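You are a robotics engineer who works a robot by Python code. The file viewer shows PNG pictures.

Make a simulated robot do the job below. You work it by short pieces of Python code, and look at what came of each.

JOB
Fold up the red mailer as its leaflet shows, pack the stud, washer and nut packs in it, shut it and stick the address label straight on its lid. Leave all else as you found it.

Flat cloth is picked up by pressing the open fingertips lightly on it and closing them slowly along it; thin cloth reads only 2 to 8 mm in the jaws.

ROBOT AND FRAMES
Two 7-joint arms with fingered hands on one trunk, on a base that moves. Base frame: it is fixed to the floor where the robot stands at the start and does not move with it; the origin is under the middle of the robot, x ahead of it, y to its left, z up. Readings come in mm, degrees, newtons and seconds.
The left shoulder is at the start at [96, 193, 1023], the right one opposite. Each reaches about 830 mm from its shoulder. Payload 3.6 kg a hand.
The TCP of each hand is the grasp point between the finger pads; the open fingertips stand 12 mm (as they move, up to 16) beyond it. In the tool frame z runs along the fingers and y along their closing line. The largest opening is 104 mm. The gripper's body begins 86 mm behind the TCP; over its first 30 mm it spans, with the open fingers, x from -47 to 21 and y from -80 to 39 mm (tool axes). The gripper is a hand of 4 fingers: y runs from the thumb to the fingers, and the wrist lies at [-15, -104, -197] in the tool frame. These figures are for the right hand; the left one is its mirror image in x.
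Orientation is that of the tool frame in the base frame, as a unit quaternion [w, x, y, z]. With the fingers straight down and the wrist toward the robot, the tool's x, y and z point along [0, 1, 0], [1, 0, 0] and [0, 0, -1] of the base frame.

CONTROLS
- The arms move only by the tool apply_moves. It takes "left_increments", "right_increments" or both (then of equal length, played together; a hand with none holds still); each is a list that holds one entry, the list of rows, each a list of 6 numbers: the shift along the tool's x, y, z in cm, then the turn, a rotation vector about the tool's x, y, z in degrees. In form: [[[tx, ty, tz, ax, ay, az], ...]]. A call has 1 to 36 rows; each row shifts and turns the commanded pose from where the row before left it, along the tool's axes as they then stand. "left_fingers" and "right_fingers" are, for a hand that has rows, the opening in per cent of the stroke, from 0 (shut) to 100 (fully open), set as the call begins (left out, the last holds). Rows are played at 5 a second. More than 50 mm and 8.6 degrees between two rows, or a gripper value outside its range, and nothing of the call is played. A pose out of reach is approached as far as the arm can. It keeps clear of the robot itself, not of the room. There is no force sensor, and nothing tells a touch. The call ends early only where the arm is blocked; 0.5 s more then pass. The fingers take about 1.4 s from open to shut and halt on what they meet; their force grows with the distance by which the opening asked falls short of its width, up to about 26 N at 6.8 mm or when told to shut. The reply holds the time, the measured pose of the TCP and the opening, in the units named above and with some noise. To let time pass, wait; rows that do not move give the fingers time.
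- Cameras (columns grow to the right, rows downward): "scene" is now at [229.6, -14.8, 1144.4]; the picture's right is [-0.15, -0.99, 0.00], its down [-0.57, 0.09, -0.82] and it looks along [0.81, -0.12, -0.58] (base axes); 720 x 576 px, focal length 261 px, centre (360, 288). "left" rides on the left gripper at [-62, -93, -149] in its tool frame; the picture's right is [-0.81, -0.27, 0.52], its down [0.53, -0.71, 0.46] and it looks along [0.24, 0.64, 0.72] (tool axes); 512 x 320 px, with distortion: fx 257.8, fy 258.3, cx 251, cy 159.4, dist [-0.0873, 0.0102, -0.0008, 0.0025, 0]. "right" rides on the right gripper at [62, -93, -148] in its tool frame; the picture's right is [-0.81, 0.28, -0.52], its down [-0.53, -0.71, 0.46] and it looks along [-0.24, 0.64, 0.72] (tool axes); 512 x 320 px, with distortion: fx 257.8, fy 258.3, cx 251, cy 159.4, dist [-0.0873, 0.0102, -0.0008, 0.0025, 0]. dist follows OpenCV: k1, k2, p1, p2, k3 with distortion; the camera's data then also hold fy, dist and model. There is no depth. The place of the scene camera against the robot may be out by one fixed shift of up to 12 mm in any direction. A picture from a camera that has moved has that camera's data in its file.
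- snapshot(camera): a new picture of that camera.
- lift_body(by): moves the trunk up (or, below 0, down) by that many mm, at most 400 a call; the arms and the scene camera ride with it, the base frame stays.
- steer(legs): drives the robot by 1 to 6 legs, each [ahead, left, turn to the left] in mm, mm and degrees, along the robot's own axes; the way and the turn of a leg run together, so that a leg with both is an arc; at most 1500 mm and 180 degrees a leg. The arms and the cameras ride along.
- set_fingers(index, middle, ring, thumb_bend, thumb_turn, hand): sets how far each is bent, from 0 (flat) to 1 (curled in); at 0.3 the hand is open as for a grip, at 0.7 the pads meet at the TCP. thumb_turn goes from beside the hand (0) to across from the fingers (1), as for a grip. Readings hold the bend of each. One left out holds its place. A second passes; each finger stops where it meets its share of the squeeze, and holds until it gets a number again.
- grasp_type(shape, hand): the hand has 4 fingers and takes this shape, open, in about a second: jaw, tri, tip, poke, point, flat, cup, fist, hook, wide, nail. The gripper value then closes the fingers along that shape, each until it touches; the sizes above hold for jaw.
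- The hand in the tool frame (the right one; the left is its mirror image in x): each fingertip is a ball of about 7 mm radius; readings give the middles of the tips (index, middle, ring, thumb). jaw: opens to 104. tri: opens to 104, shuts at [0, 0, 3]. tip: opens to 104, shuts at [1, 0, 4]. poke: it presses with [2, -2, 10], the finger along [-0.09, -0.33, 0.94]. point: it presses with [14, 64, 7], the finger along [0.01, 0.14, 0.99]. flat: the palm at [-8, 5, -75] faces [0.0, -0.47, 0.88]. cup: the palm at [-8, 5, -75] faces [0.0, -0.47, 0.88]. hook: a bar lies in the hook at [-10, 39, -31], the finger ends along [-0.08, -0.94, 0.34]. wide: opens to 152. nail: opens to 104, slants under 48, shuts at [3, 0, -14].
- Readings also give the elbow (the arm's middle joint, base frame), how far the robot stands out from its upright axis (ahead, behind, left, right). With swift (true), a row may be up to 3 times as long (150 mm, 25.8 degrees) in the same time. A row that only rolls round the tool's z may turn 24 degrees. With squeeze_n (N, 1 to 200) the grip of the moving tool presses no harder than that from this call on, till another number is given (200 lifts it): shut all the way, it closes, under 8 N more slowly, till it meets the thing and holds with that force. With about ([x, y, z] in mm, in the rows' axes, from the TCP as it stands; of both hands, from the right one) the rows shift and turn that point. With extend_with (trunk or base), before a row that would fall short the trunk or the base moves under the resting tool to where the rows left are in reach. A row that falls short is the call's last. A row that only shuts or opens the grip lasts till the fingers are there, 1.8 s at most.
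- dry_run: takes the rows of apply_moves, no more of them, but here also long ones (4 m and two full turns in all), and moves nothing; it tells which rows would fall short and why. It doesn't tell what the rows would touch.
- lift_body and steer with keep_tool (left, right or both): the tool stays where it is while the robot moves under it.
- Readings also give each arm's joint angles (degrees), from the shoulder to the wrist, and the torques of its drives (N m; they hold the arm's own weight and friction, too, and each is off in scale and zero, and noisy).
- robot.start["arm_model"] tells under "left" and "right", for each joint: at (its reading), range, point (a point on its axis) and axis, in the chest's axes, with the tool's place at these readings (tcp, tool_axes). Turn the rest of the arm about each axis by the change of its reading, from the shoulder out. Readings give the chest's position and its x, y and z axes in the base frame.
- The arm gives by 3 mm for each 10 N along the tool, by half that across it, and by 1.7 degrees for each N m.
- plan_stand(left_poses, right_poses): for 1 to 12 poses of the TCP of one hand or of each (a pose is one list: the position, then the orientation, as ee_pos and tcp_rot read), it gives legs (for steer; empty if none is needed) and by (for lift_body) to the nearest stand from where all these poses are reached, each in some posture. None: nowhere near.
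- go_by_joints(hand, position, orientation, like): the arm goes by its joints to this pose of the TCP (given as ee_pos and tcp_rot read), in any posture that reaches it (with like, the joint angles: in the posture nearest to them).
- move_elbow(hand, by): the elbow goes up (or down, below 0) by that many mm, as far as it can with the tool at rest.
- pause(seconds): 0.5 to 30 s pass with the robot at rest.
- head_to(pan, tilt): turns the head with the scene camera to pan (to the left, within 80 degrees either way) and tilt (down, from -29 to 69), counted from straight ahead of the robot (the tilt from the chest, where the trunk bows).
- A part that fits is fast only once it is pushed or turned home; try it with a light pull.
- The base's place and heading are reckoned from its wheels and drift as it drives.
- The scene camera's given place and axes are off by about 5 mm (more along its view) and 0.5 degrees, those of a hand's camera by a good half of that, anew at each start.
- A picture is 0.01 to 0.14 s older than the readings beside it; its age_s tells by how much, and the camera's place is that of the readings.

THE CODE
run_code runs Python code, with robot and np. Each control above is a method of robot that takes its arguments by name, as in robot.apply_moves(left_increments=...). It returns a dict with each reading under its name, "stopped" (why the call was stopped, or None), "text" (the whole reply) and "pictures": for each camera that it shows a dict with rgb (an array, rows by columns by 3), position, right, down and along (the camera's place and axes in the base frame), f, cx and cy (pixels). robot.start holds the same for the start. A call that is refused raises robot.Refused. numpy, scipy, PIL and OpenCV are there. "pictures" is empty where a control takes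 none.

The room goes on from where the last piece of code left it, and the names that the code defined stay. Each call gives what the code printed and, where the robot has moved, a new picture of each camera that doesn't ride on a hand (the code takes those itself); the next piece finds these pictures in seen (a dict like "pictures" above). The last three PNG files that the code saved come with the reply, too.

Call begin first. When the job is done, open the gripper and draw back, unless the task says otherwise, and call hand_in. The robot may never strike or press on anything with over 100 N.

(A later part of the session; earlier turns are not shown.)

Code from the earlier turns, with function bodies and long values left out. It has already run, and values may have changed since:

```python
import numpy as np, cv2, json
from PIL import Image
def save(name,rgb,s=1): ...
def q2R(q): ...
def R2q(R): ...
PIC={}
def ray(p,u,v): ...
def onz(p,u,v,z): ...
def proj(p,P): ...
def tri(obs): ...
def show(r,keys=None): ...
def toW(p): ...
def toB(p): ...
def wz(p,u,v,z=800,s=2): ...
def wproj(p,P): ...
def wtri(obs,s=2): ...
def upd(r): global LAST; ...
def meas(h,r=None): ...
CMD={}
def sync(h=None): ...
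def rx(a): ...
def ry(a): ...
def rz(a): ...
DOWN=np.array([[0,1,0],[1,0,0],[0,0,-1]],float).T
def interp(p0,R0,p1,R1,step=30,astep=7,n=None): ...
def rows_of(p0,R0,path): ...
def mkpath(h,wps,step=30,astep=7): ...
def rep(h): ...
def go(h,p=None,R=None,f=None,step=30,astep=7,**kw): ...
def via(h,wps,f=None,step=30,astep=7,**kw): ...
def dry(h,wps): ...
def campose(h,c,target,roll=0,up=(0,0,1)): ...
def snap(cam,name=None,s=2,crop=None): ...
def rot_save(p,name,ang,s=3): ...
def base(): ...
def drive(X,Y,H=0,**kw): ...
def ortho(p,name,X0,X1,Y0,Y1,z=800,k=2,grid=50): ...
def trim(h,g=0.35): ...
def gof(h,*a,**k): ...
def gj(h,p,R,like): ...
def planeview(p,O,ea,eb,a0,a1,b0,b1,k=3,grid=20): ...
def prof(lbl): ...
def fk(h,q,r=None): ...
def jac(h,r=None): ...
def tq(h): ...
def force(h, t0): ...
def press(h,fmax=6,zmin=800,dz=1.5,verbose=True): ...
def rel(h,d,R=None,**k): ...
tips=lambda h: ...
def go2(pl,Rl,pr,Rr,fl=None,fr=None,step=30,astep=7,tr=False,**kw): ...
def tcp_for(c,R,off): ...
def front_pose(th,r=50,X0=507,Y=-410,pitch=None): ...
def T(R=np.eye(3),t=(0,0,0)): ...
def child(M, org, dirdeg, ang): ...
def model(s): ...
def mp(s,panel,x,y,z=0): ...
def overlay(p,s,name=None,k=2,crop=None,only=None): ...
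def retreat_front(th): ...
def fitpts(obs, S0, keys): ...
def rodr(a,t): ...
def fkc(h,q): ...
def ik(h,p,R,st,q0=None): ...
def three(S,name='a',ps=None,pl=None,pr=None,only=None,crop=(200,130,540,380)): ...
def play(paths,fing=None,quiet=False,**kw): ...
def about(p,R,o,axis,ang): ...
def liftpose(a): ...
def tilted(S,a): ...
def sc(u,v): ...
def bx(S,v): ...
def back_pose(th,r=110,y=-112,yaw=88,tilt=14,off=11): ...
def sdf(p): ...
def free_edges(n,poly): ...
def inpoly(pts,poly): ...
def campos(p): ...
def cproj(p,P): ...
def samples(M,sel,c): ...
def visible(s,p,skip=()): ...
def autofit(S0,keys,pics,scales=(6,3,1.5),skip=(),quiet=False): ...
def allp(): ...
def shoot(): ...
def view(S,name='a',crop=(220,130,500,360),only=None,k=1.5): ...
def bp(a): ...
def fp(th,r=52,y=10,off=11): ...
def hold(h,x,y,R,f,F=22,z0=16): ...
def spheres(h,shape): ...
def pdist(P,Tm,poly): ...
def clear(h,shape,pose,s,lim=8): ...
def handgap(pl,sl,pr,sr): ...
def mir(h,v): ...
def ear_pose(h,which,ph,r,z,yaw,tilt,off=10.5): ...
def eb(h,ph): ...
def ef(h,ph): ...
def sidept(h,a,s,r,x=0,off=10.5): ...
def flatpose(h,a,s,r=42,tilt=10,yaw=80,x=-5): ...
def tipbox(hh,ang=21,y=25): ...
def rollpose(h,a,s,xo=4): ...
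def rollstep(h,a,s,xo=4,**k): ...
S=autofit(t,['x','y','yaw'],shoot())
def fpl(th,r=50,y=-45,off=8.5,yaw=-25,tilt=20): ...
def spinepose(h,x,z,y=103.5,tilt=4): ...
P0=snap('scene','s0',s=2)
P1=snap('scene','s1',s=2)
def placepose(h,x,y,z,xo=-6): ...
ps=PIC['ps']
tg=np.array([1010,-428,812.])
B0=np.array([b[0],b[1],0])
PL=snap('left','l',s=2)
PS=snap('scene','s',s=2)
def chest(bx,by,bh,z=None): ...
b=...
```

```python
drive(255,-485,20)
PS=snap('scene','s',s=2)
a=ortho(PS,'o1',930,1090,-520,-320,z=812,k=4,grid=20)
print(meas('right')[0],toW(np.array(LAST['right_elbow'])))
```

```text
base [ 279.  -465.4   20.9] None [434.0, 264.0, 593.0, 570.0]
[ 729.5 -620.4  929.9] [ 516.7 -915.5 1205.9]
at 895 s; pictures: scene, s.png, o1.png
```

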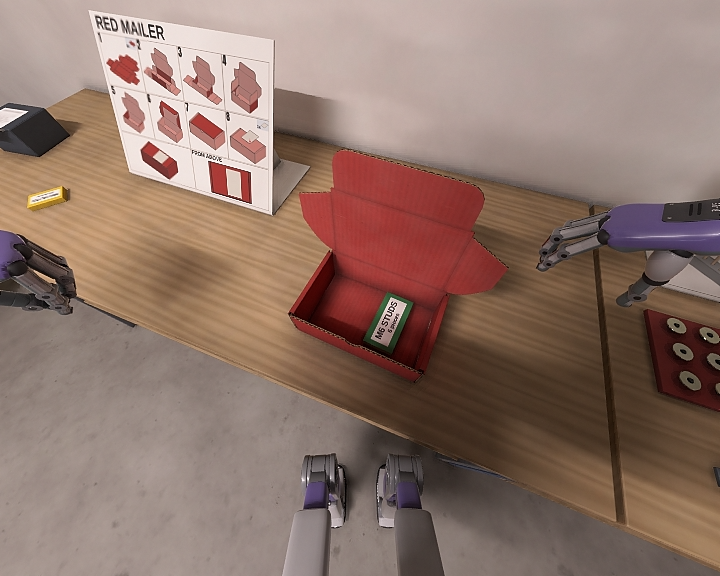

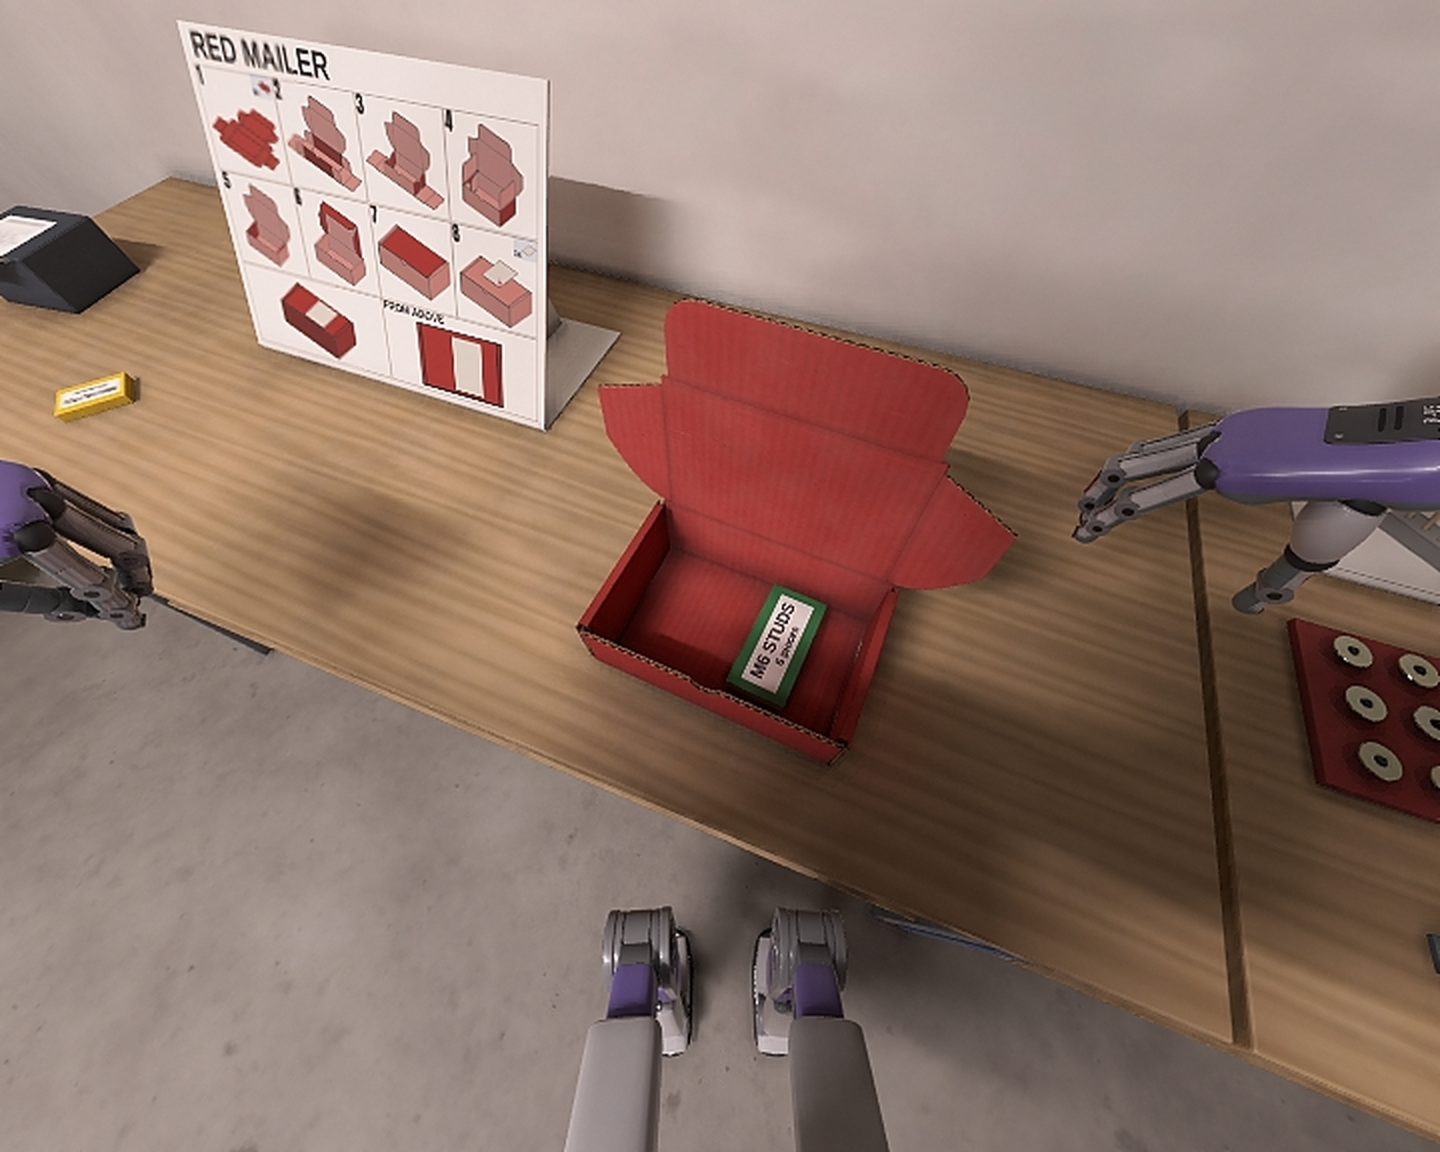

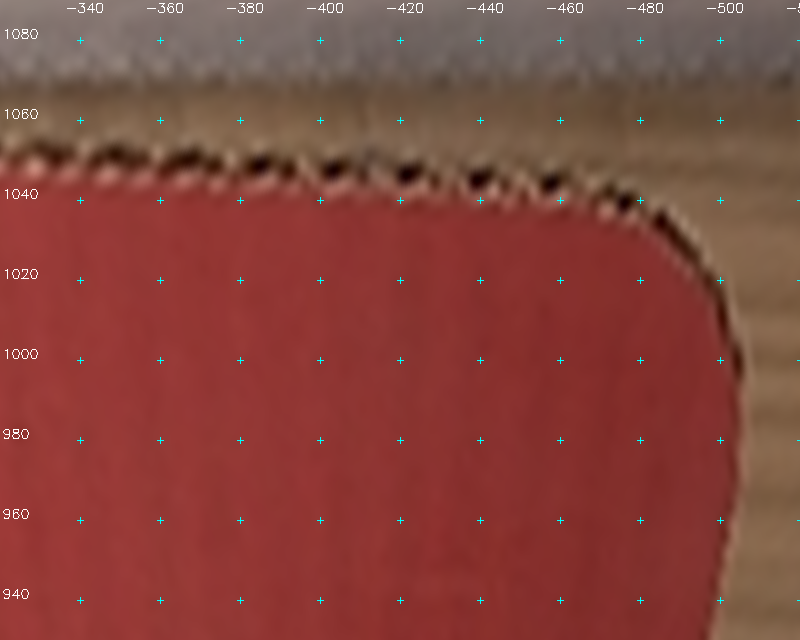

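```python
Rw=rz(52)@DOWN
wps=[(np.array([860,-580,905.]),rz(62)@DOWN),(np.array([960,-480,880.]),Rw)]
print(dry('right',wps))
via('right',wps); print(toW(np.array(LAST['right_elbow'])))
PR=snap('right','r',s=2)
a=ortho(PR,'o1',930,1110,-520,-320,z=812,k=4,grid=20)
```

```text
every row is in reach
right fingertips at the last pose, as now bent (base frame): [[1074.0, 101.0, 875.0], [1091.0, 99.0, 875.0], [1108.0, 96.0, 878.0], [1064.0, -1.0, 876.0]]
right: pos [ 958.4 -479.4  875. ] err [-1.6  0.6 -5. ] aerr [-0.2  0.3  0.1] w 89.3 J [ 84.  46. -46.  81.  69. -65. -10.] t=897.3
[ 679.3 -747.7 1031.1]
at 897 s; pictures: scene, r.png, o1.png
```

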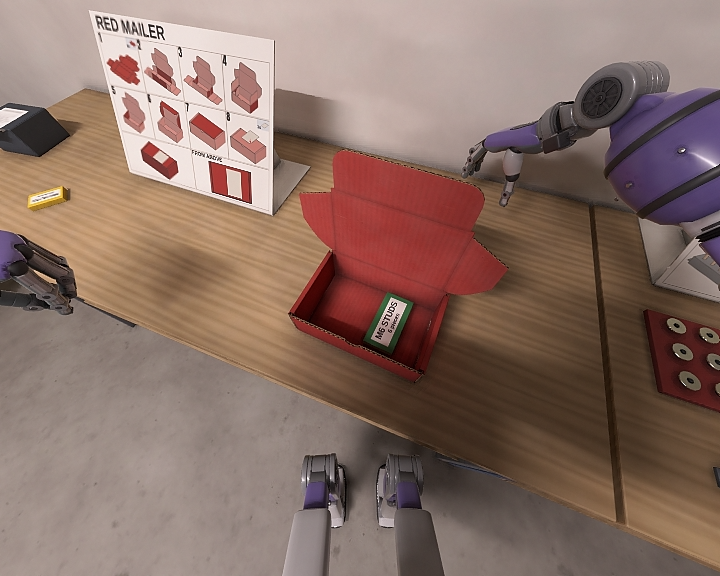

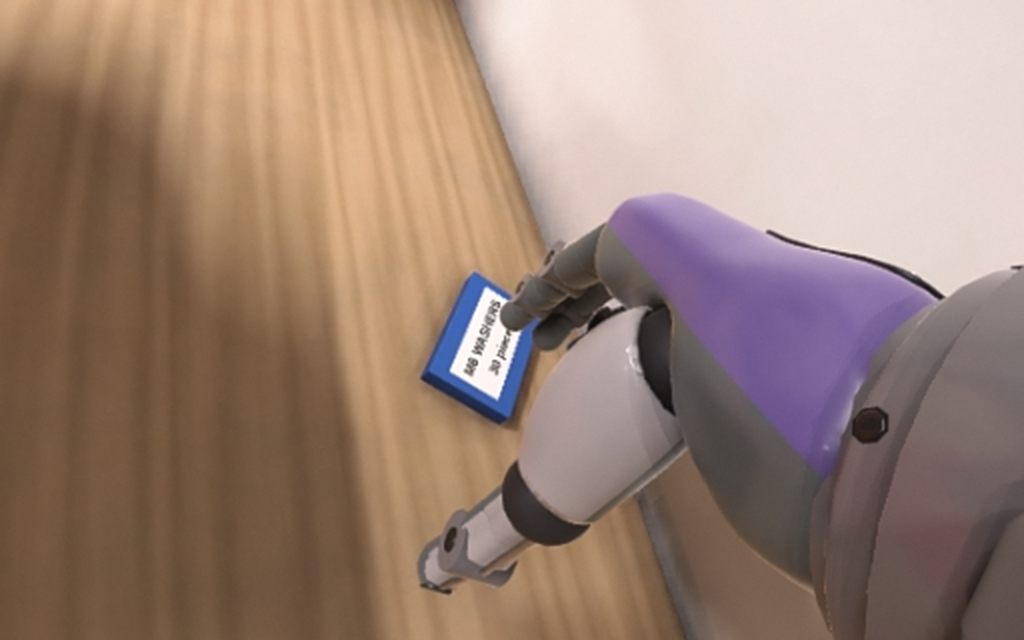

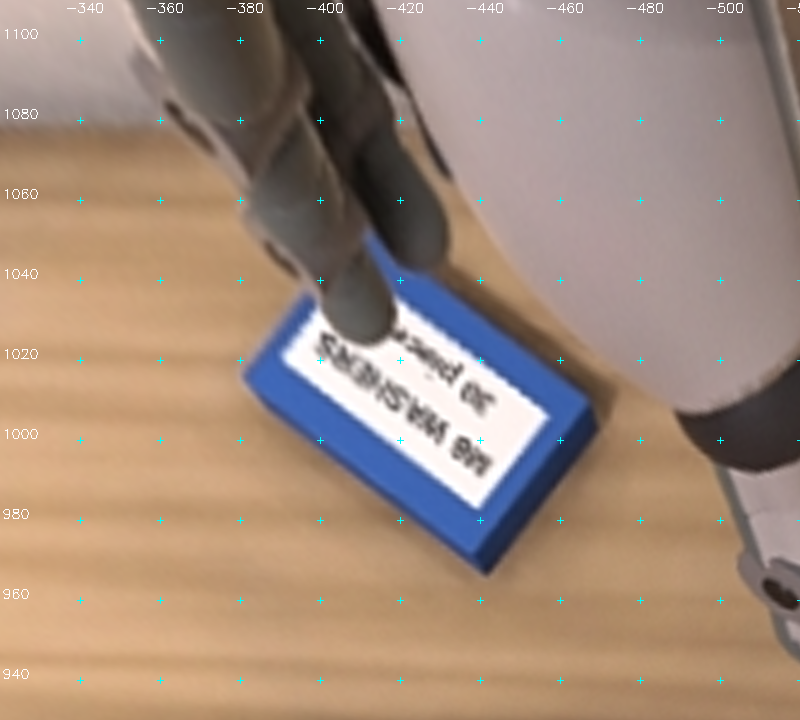

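```python
Rw=rz(53.5)@DOWN; cw=np.array([1013,-423.7,812.]); pw=tcp_for(cw,Rw,np.array([-8,0,0.]))
C,Rr,N=spheres('right',84); Pw=C@Rw.T+pw; print('max X',(Pw[:,0]+Rr).max())
gof('right',pw+[-3,-3,45],Rw,f=84); gof('right',pw+[0,0,24],Rw)
PR=snap('right','r0',s=2); a=ortho(PR,'o1',930,1110,-520,-320,z=812,k=4,grid=20)
print(np.round(tips('right')))
```

```text
max X 1073.966909802543
right: pos [1004.6 -417.8  852.8] err [ 1.1  4.1 -4.2] aerr [0.1 0.1 0.1] w 88.1 J [ 91.  30. -48.  57.  67. -62. -20.] t=898.3
right: pos [1007.4 -418.1  835.3] err [ 0.8  0.9 -0.7] aerr [ 0.1 -0.1 -0. ] w 88.1 J [ 90.  29. -48.  54.  67. -60. -22.] t=898.8
[[1032. -374.  831.]
 [1046. -385.  832.]
 [1059. -394.  835.]
 [ 977. -459.  833.]]
at 899 s; pictures: scene, r0.png, o1.png
```

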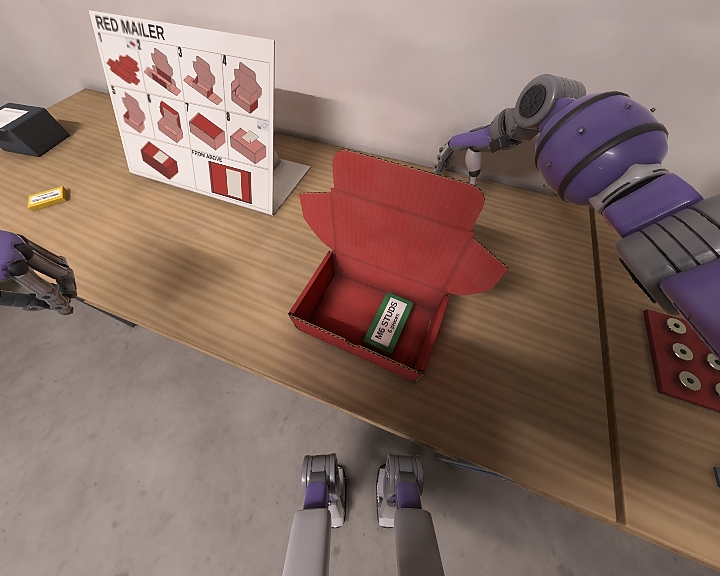

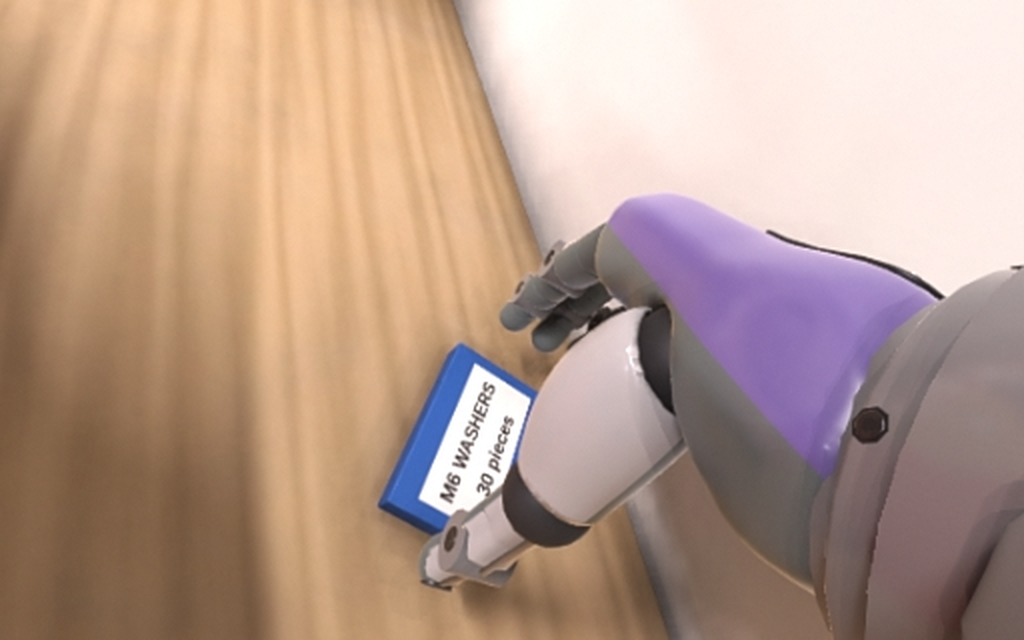

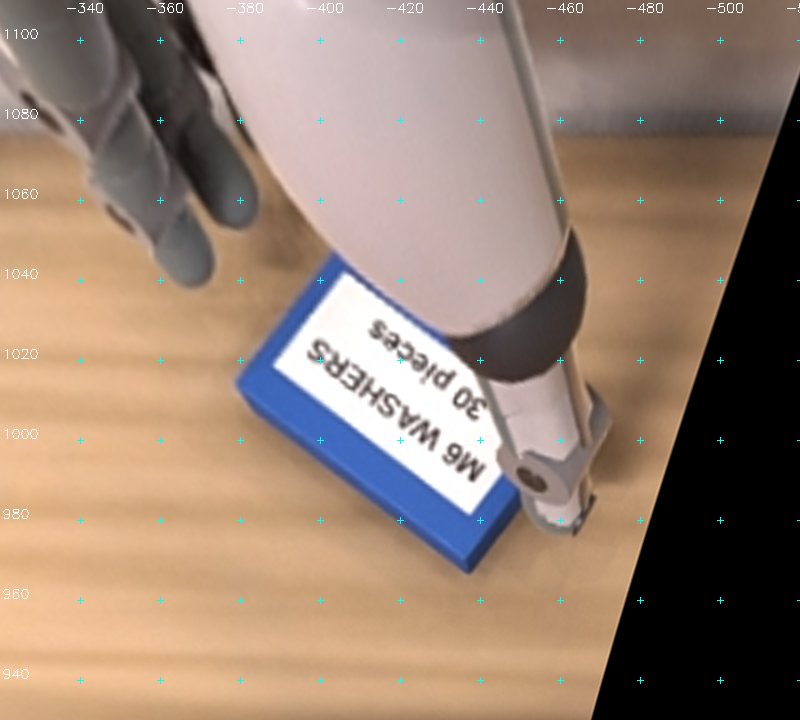

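```python
pw=pw+[-1.5,1.5,0]
gof('right',pw+[0,0,0.7],Rw,step=8)
go('right',CMD['right'][0],f=0,squeeze_n=12,quiet=True); go('right',CMD['right'][0],f=0)
print(LAST['right_fingertips'])
rel('right',[-3,-3,25],step=8)
PR=snap('right','r',s=2)
```

```text
right: pos [1005.5 -415.9  813.2] err [0.4 1.6 0.5] aerr [ 0.1 -0.1 -0. ] w 88.1 J [ 88.  28. -48.  52.  67. -57. -24.] t=899.9
right: pos [1005.5 -416.1  812.8] err [ 0.3  0.8 -0.1] aerr [ 0.1 -0.  -0. ] w 69.4 J [ 88.  28. -48.  52.  67. -57. -24.] t=901.9
[[6.1, 41.9, 3.8], [-10.7, 41.6, 4.5], [-27.1, 41.3, -0.3], [1.6, -43.2, 2.5]]
right: pos [1002.1 -421.2  838. ] err [-0.1 -1.3  0.1] aerr [ 0.1 -0.  -0. ] w 69.5 J [ 90.  31. -50.  57.  68. -59. -20.] t=903.2
at 903 s; pictures: scene, r.png
```

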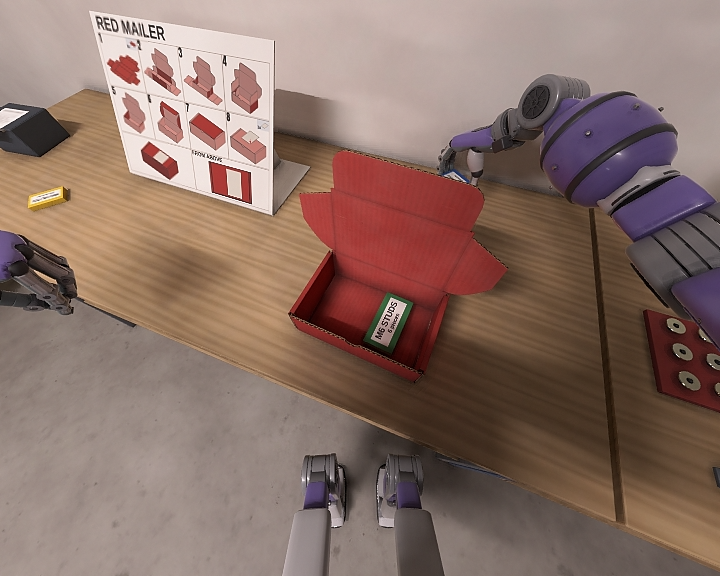

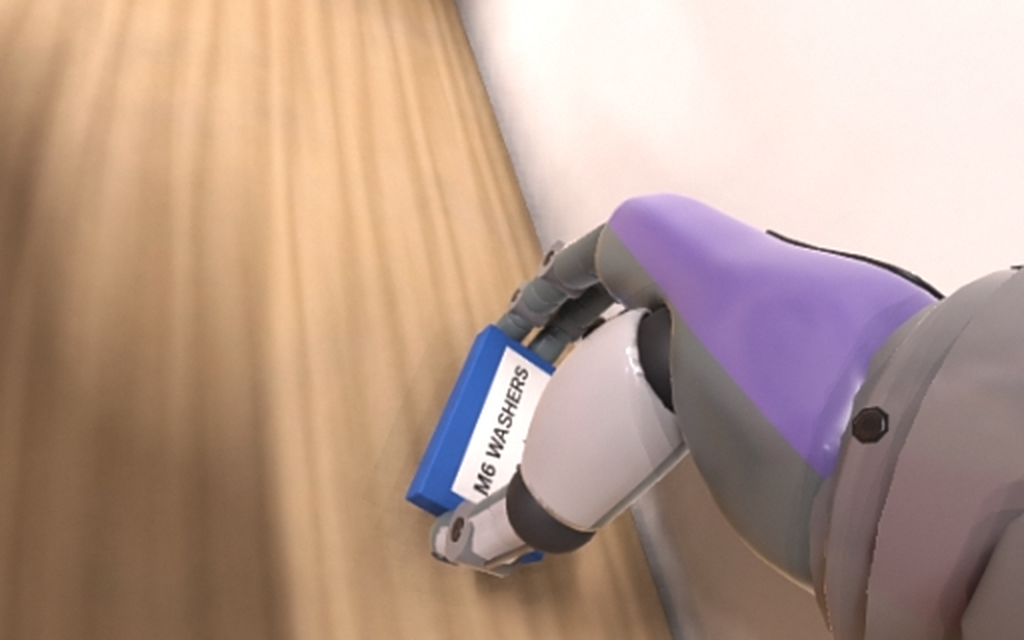

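```python
R20=rz(20)@DOWN; cw=np.array([790,-615,812.]); p20=tcp_for(cw,R20,np.array([-8,0,0.]))
R110=rz(110)@DOWN; p110=tcp_for(cw,R110,np.array([-7,0,0.]))
wps=[(np.array([940,-500,860.]),rz(52)@DOWN),(np.array([860,-585,860.]),rz(42)@DOWN),(p20+[0,0,25],R20)]
print(dry('right',wps+[(p20,R20),(p20+[0,0,45],R20),(p110+[0,0,45],R110),(p110,R110)]))
via('right',wps,step=22); trim('right'); print(toW(np.array(LAST['right_elbow'])))
go('right',p20+[0,0,4],R20,step=8,quiet=True); press('right',3.5,811.5,1.0)
for f in (84,84): go('right',CMD['right'][0],f=f,quiet=True)
rel('right',[0,0,45],step=15)
PS=snap('scene','s',s=2)
```

```text
every row is in reach
right fingertips at the last pose, as now bent (base frame): [[950.0, -135.0, 809.0], [961.0, -122.0, 809.0], [971.0, -110.0, 813.0], [1018.0, -186.0, 810.0]]
right: pos [ 783.8 -609.   838.4] err [-3.5 -1.5  1.4] aerr [-0.1 -0.1 -0.1] w 70.5 J [ 46.  87. -41. 132.  37. -52.  63.] t=906.5
[ 559.2 -901.5 1120.4]
right press [(815.0, 817.0, -0.5), (814.0, 814.4, 1.7), (813.0, 814.5, -0.8), (812.0, 813.9, -0.7), (811.0, 812.4, 1.0)] [[6.1, 41.9, 3.8], [-10.7, 41.6, 4.5], [-27.2, 41.9, 0.0], [0.6, -43.1, 2.3]]
right: pos [ 789.1 -608.1  856.5] err [ 1.8 -0.7  0.5] aerr [0.  0.  0.1] w 86.5 J [ 47.  88. -38. 133.  42. -53.  61.] t=912.6
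at 913 s; pictures: scene, s.png
```

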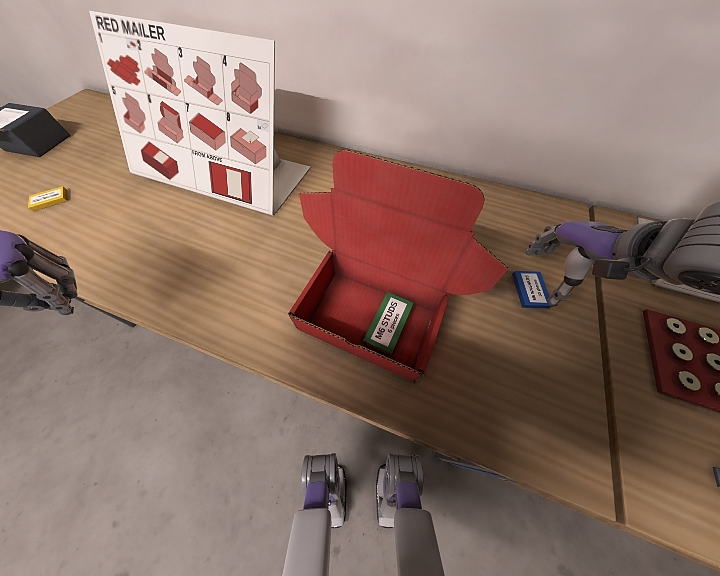

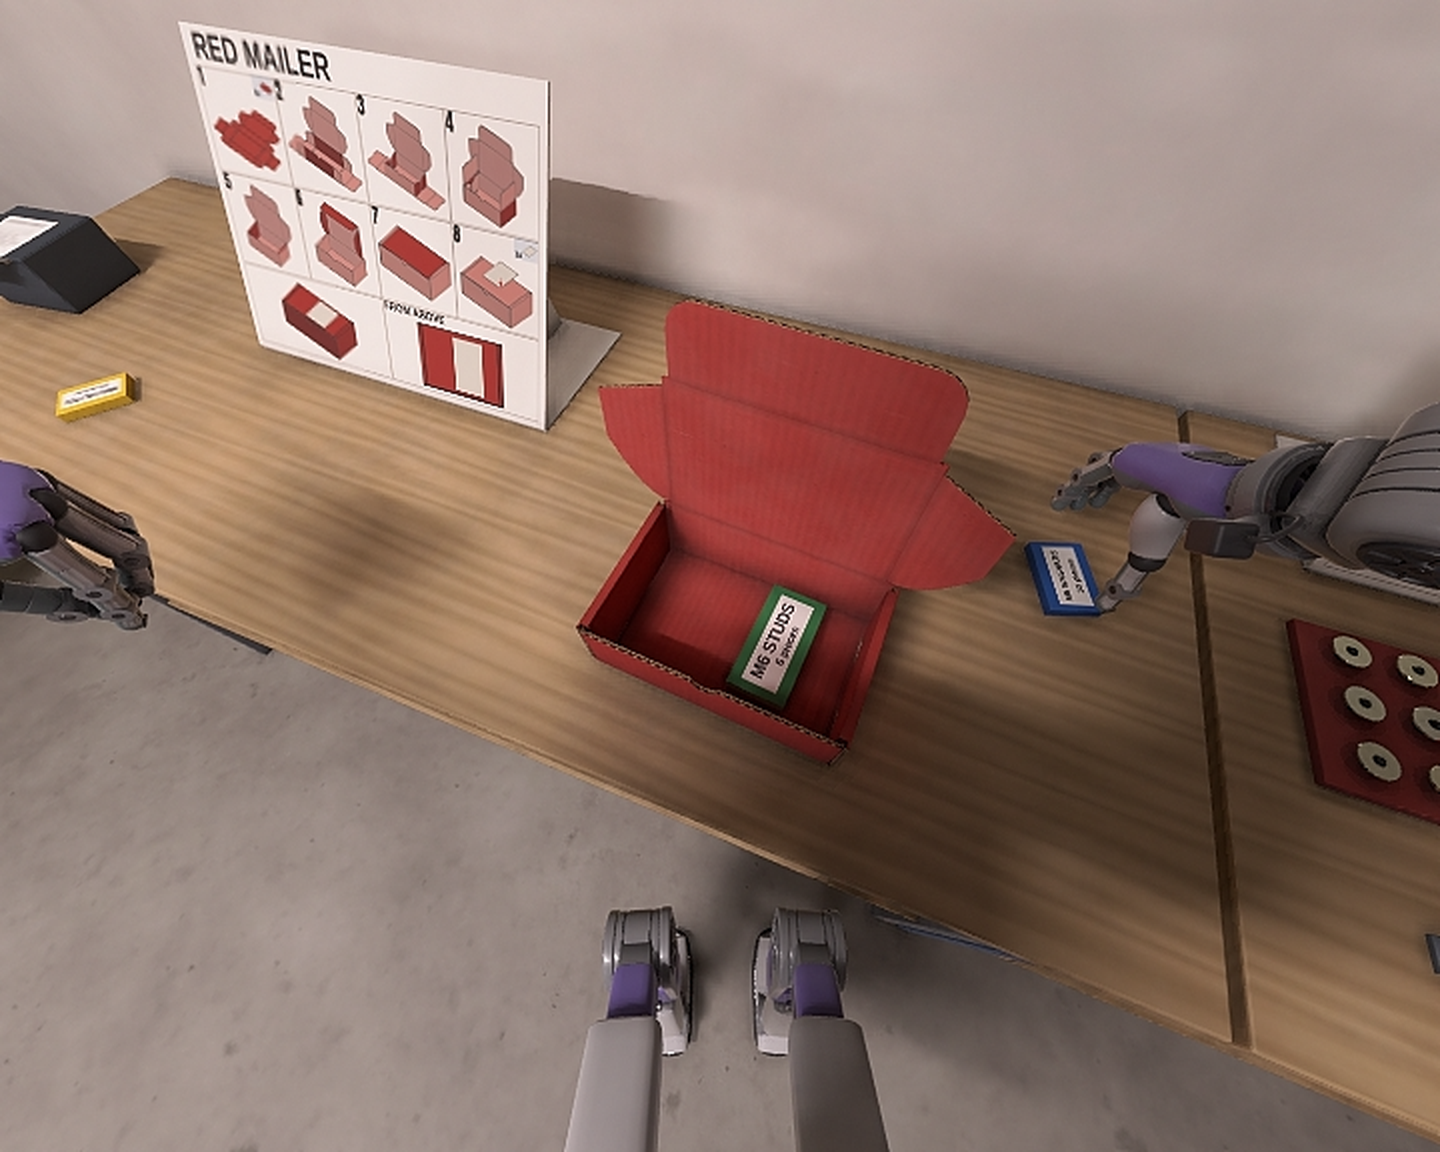

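```python
go('right',p110+[0,0,45],R110,f=62); trim('right'); print(toW(np.array(LAST['right_elbow'])))
PR=snap('right','r',s=2)
a=ortho(PR,None,710,870,-715,-515,z=812,k=4,grid=20); b=ortho(PS,None,710,870,-715,-515,z=812,k=4,grid=20)
Image.fromarray(np.hstack([a,b])).save('o1.png')
```

```text
right: pos [ 784.3 -618.6  857.4] err [ 0.8 -1.2  0.4] aerr [ 0.2 -0.   0.1] w 66.1 J [ 61.  74. -37.  99. 112. -77. -76.] t=915.6
[ 593.5 -868.6 1073.5]
at 916 s; pictures: scene, r.png, o1.png
```

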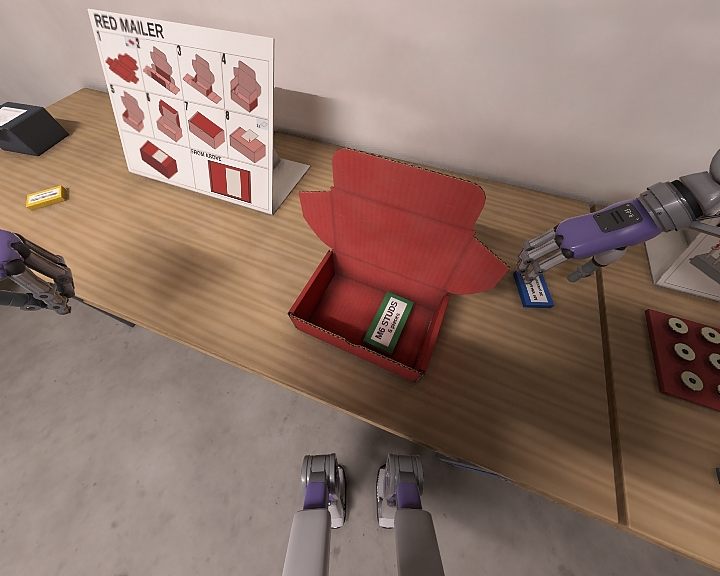

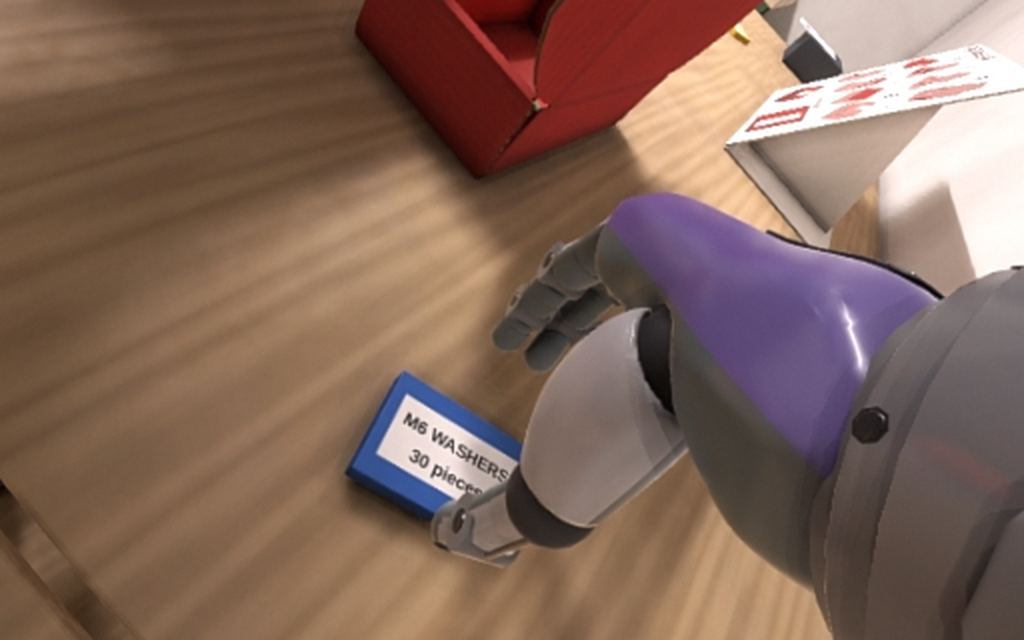

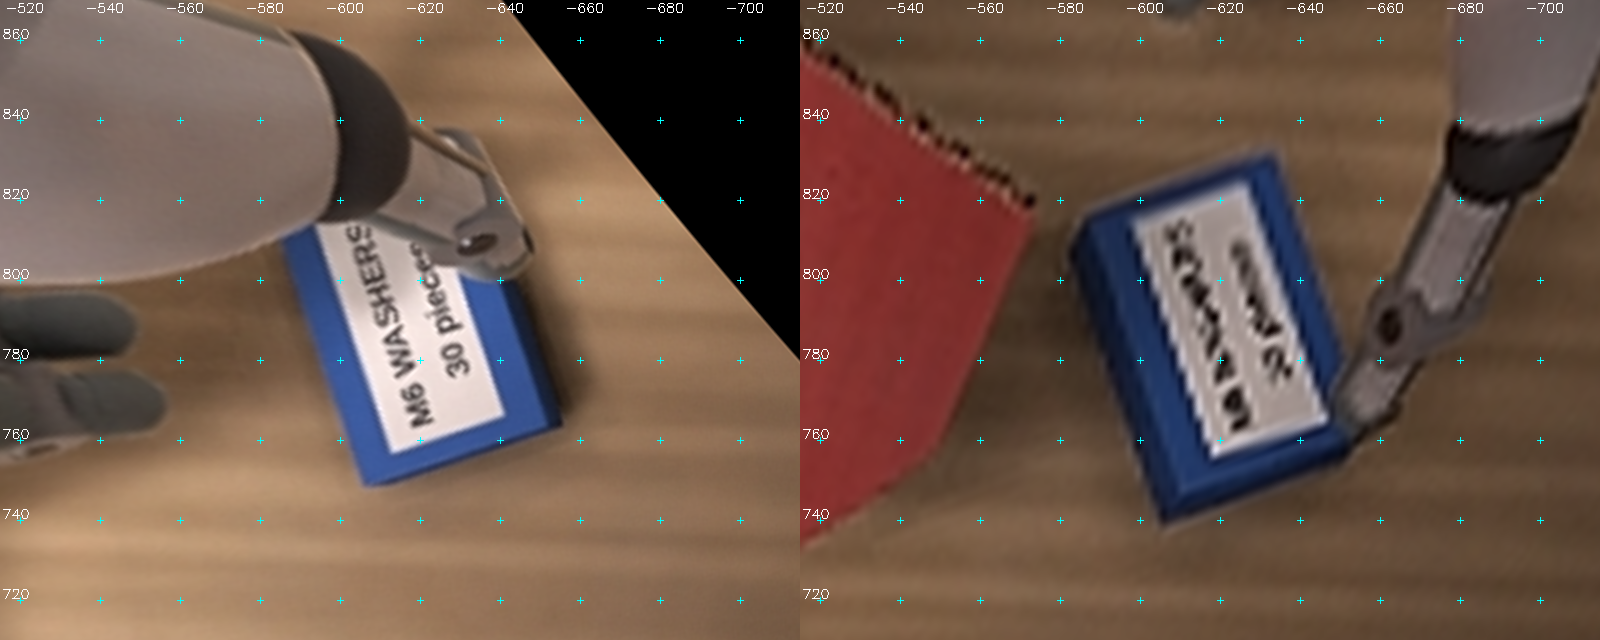

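```python
R110=rz(108.5)@DOWN; p110=tcp_for(np.array([789,-617.4,812]),R110,np.array([-7,0,0.]))
gof('right',p110+[0,0,14],R110,quiet=True); gof('right',p110+[0,0,0.3],R110,step=8)
go('right',CMD['right'][0],f=0,squeeze_n=12,quiet=True); go('right',CMD['right'][0],f=0)
print(LAST['right_fingertips'])
rel('right',[0,0,25],step=8,quiet=True); PR=snap('right','r',s=2)
go('right',np.array([720,-615,920.]),rz(100)@DOWN)
```

```text
right: pos [ 783.3 -619.3  812.2] err [ 1.   0.4 -0.1] aerr [-0.1  0.  -0.1] w 66.0 J [ 57.  72. -38.  97. 110. -72. -79.] t=917.3
right: pos [ 783.3 -619.3  812.1] err [ 0.6  0.2 -0.2] aerr [-0.1  0.  -0. ] w 43.4 J [ 57.  72. -38.  97. 110. -72. -79.] t=918.9
[[6.1, 27.7, 3.9], [-10.6, 28.2, 3.7], [-27.6, 28.2, 0.1], [0.9, -32.1, 2.9]]
right: pos [ 719.4 -615.7  918.3] err [-0.6 -0.7 -1.7] aerr [-0.1 -0.1  0.2] w 42.9 J [ 54.  97. -34. 121. 124. -58. -65.] t=921.4
at 921 s; pictures: scene, r.png
```

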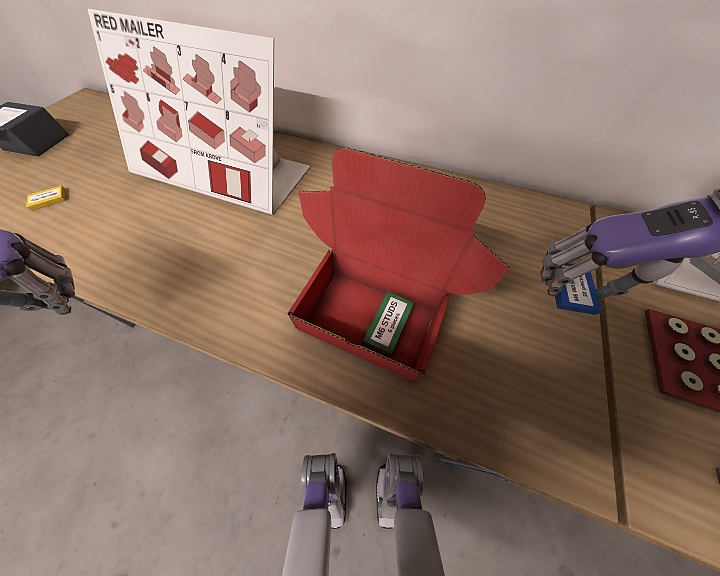

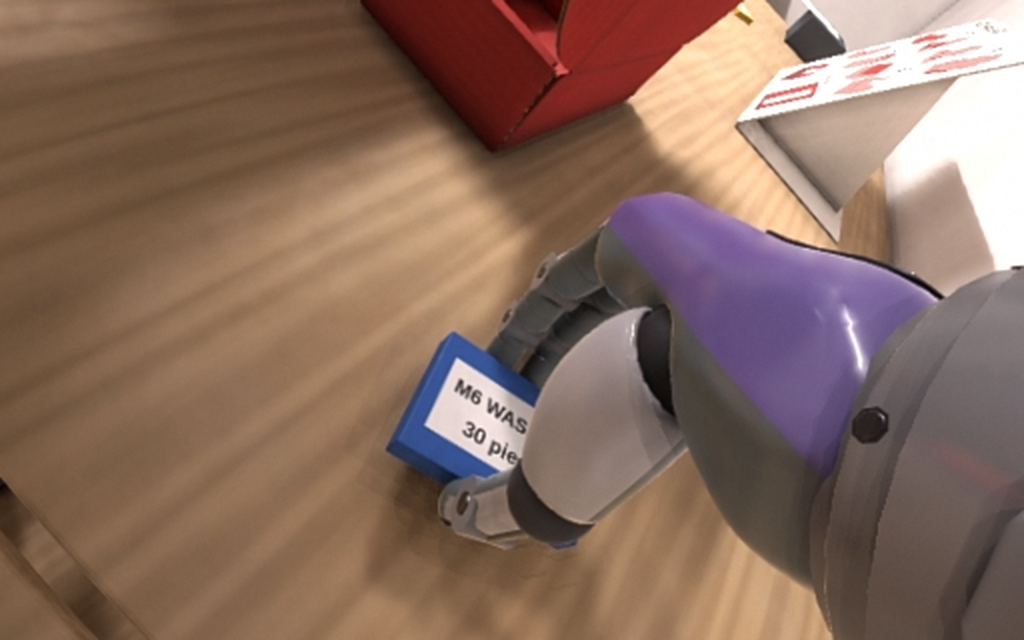

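```python
drive(150,-340,0)
upd(robot.lift_body(by=60)); sync()
b=base(); B0=np.array([b[0],b[1],0])
go2(B0+[420,230,940],rz(-88)@DOWN,B0+[420,-200,940],rz(86)@DOWN)
print(LAST['right_grip_width'],LAST['chest position'])
shoot(); S1=autofit(S,['x','y','yaw'],allp(),scales=(12,6,3,1.5)); view(S1,'v')
```

```text
base [ 179.8 -326.8   -0.4] None [406.0, 264.0, 593.0, 571.0]
left: pos [599.3 -96.7 943.3] err [-0.4 -0.3  3.3] aerr [ 0.1 -0.1 -0.2] w 0.0 J [ 77.  68. -57. 107. 108. -71. -58.] t=927.2
right: pos [ 597.2 -528.4  939. ] err [-2.5 -2.  -1. ] aerr [-0.1 -0.4  0.1] w 43.3 J [ 61.  59. -35. 109.  96. -79. -51.] t=927.2
43.3 [346.3, -175.4, 1217.5]
{'x': 622.0, 'y': -352.1, 'yaw': -4.1} inliers 353 / 1014
at 927 s; pictures: scene, v.png
```

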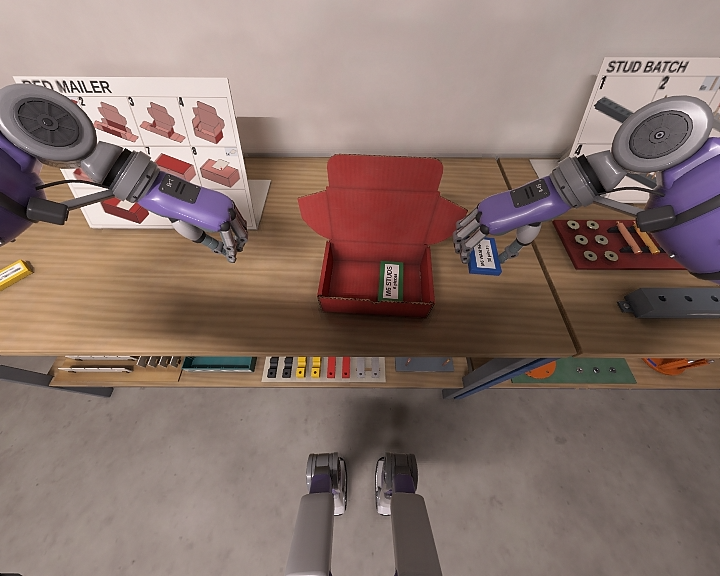

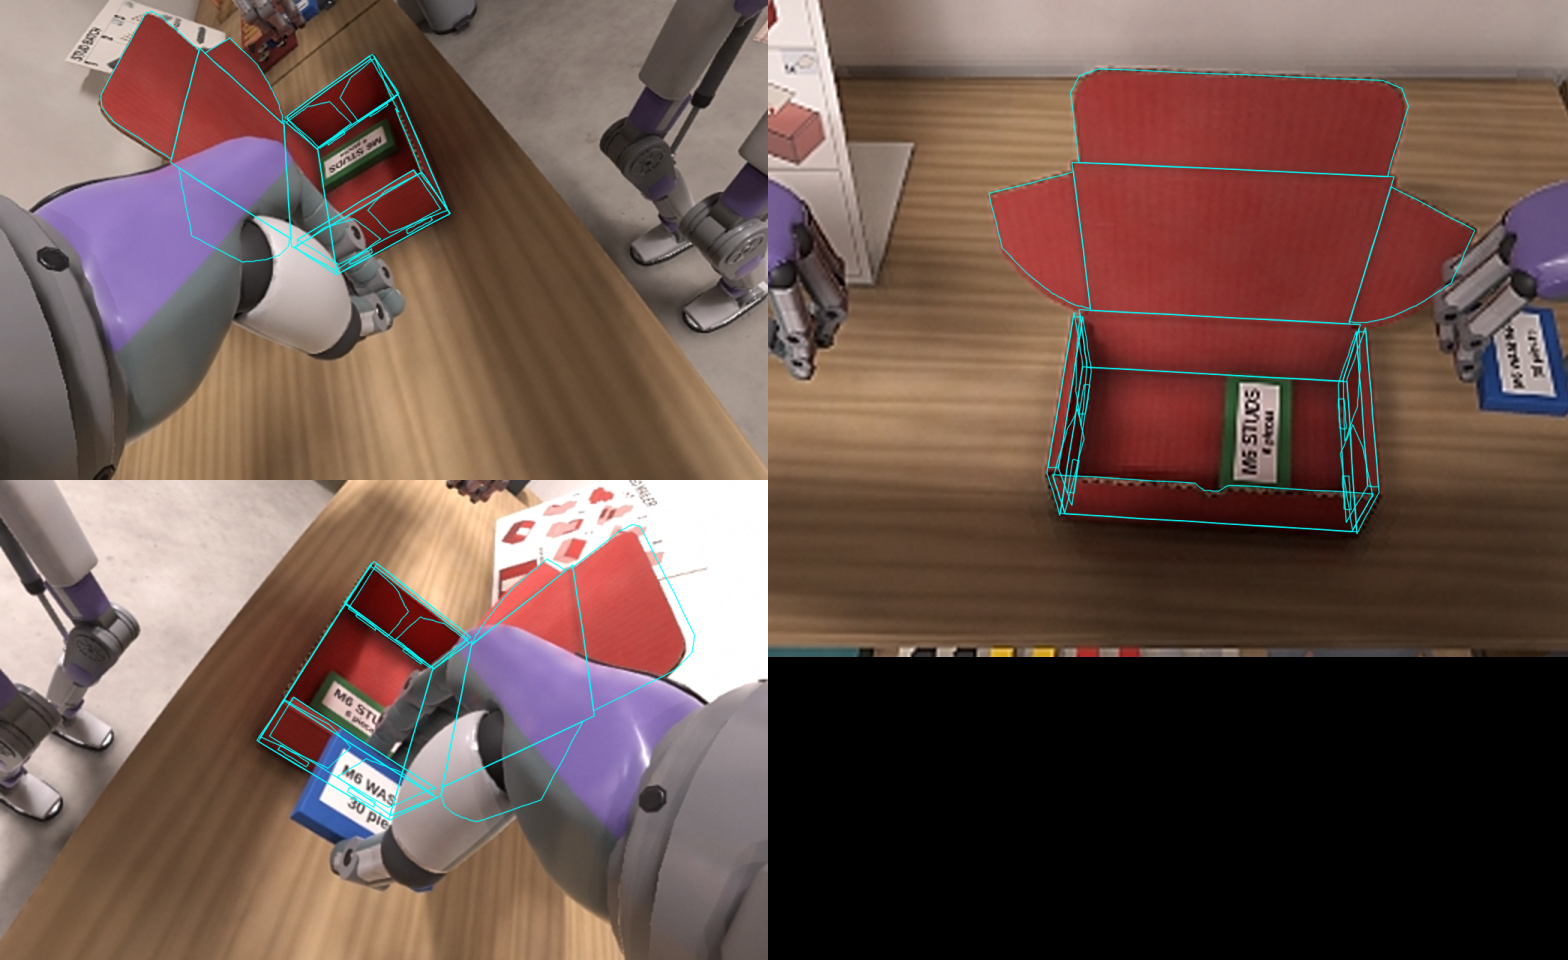

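```python
S.update(x=621.5,y=-352,yaw=-4.1)
for z in (100,60,30,13): print(z,clear('right',42,placepose('right',8,35,z,-7),S,10))
print(clear('right',52,placepose('right',8,35,13,-7),S,10))
via('right',[(placepose('right',-8,0,125,-7)),placepose('right',8,35,95,-7)]); trim('right')
go('right',*placepose('right',8,35,32,-7),step=12); trim('right')
shoot(); view(S,'v')
```

```text
100 {}
60 {}
30 {'L1': 'm1:7', 'L2': 'm1:4'}
13 {'floor': 'm3:2', 'BL': 'm1:7', 'L2': 'm1:4', 'table': 'm3:4'}
{'floor': 'm3:2', 'BL': 'm1:4', 'L1': 'm1:10', 'L2': 'm1:1', 'table': 'm3:4'}
right: pos [ 623.4 -318.5  898.5] err [-1.6 -1.4  1. ] aerr [-0.2 -0.3  0.2] w 43.3 J [ 70.  27. -52. 102.  71. -76. -30.] t=929.4
right: pos [ 626.1 -316.8  833.2] err [ 1.1  0.4 -1.3] aerr [-0.2 -0.3  0.1] w 42.3 J [ 65.  26. -54.  96.  68. -70. -37.] t=931.1
at 931 s; pictures: scene, v.png
```

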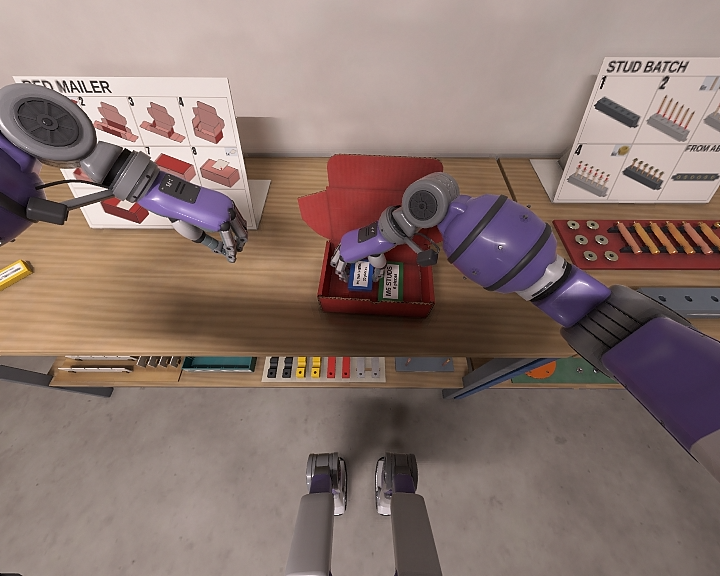

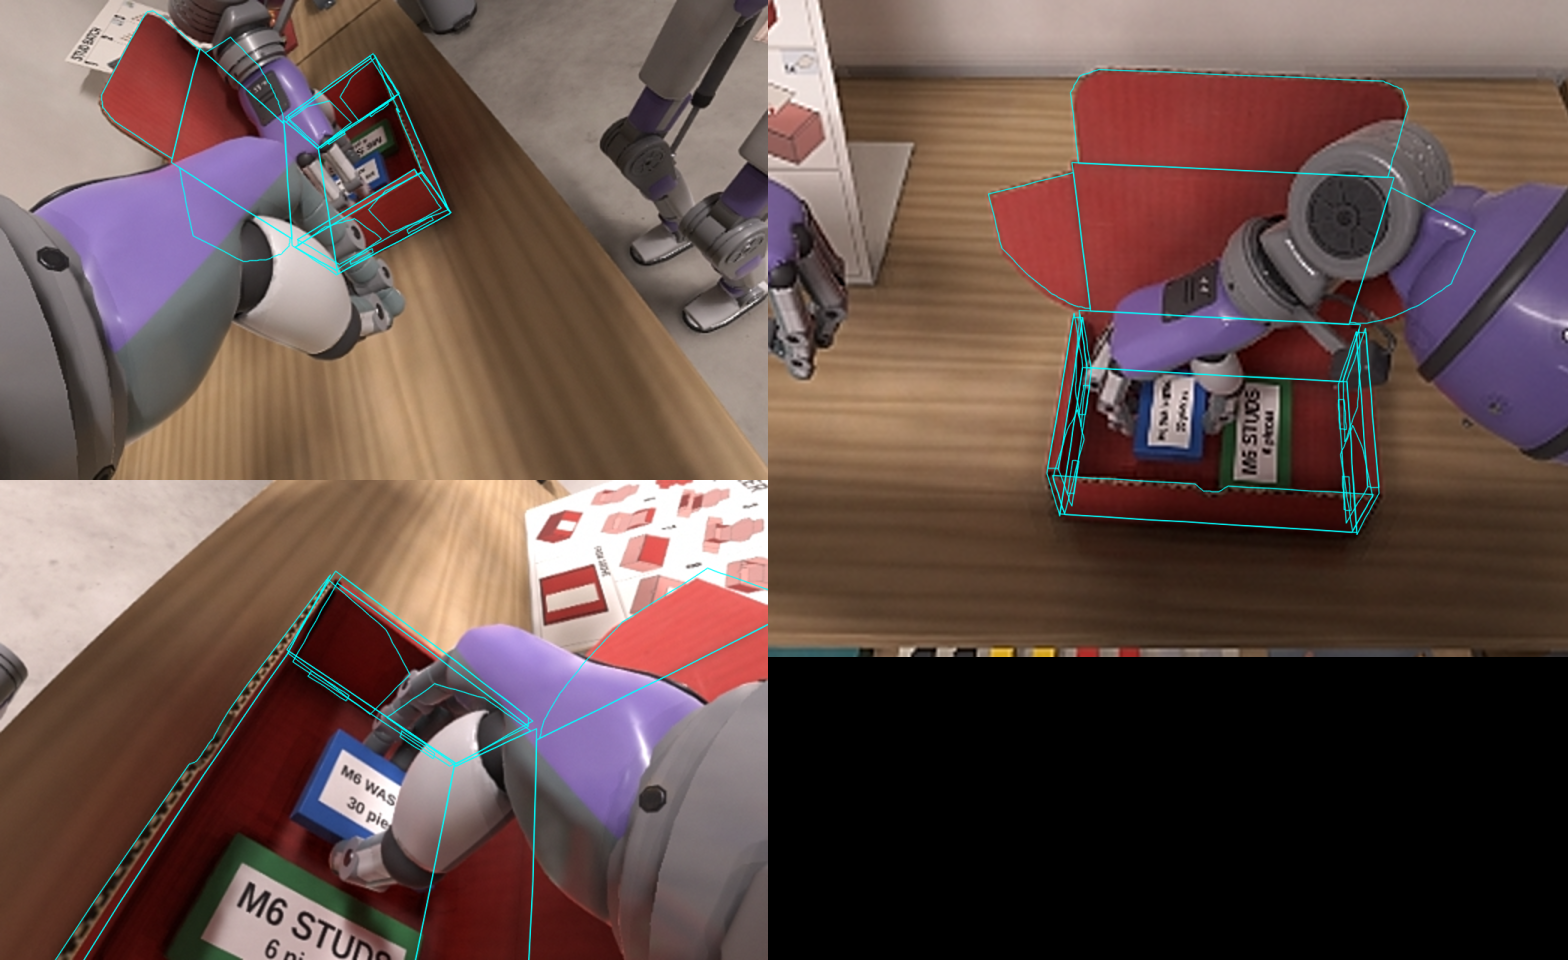

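```python
go('right',*placepose('right',8,35.5,17,-7),step=8,quiet=True)
press('right',3.5,815.5,1.0)
for f in (51,51): go('right',CMD['right'][0],f=f,quiet=True)
print(LAST['right_grip_width'])
rel('right',[0,-1,20],step=8,quiet=True); rel('right',[-5,-12,80],quiet=True)
b=base(); B0=np.array([b[0],b[1],0])
go('right',B0+[410,-200,940],rz(86)@DOWN)
shoot(); S1=autofit(S,['x','y','yaw'],allp()); view(None,'v')
```

```text
right press [(818.5, 817.4, -1.4), (817.5, 816.7, 0.1), (816.5, 816.4, -0.5), (815.5, 816.1, -0.9)] [[5.7, 28.5, 5.4], [-10.6, 28.2, 3.7], [-28.5, 28.3, 0.9], [0.9, -31.0, 2.8]]
55.9
right: pos [ 588.8 -526.4  940.9] err [-0.9 -0.   0.9] aerr [ 0.1 -0.  -0. ] w 52.9 J [ 59.  60. -34. 111.  97. -79. -50.] t=939.7
{'x': 621.8, 'y': -350.7, 'yaw': -5.2} inliers 356 / 1006
at 940 s; pictures: scene, v.png
```

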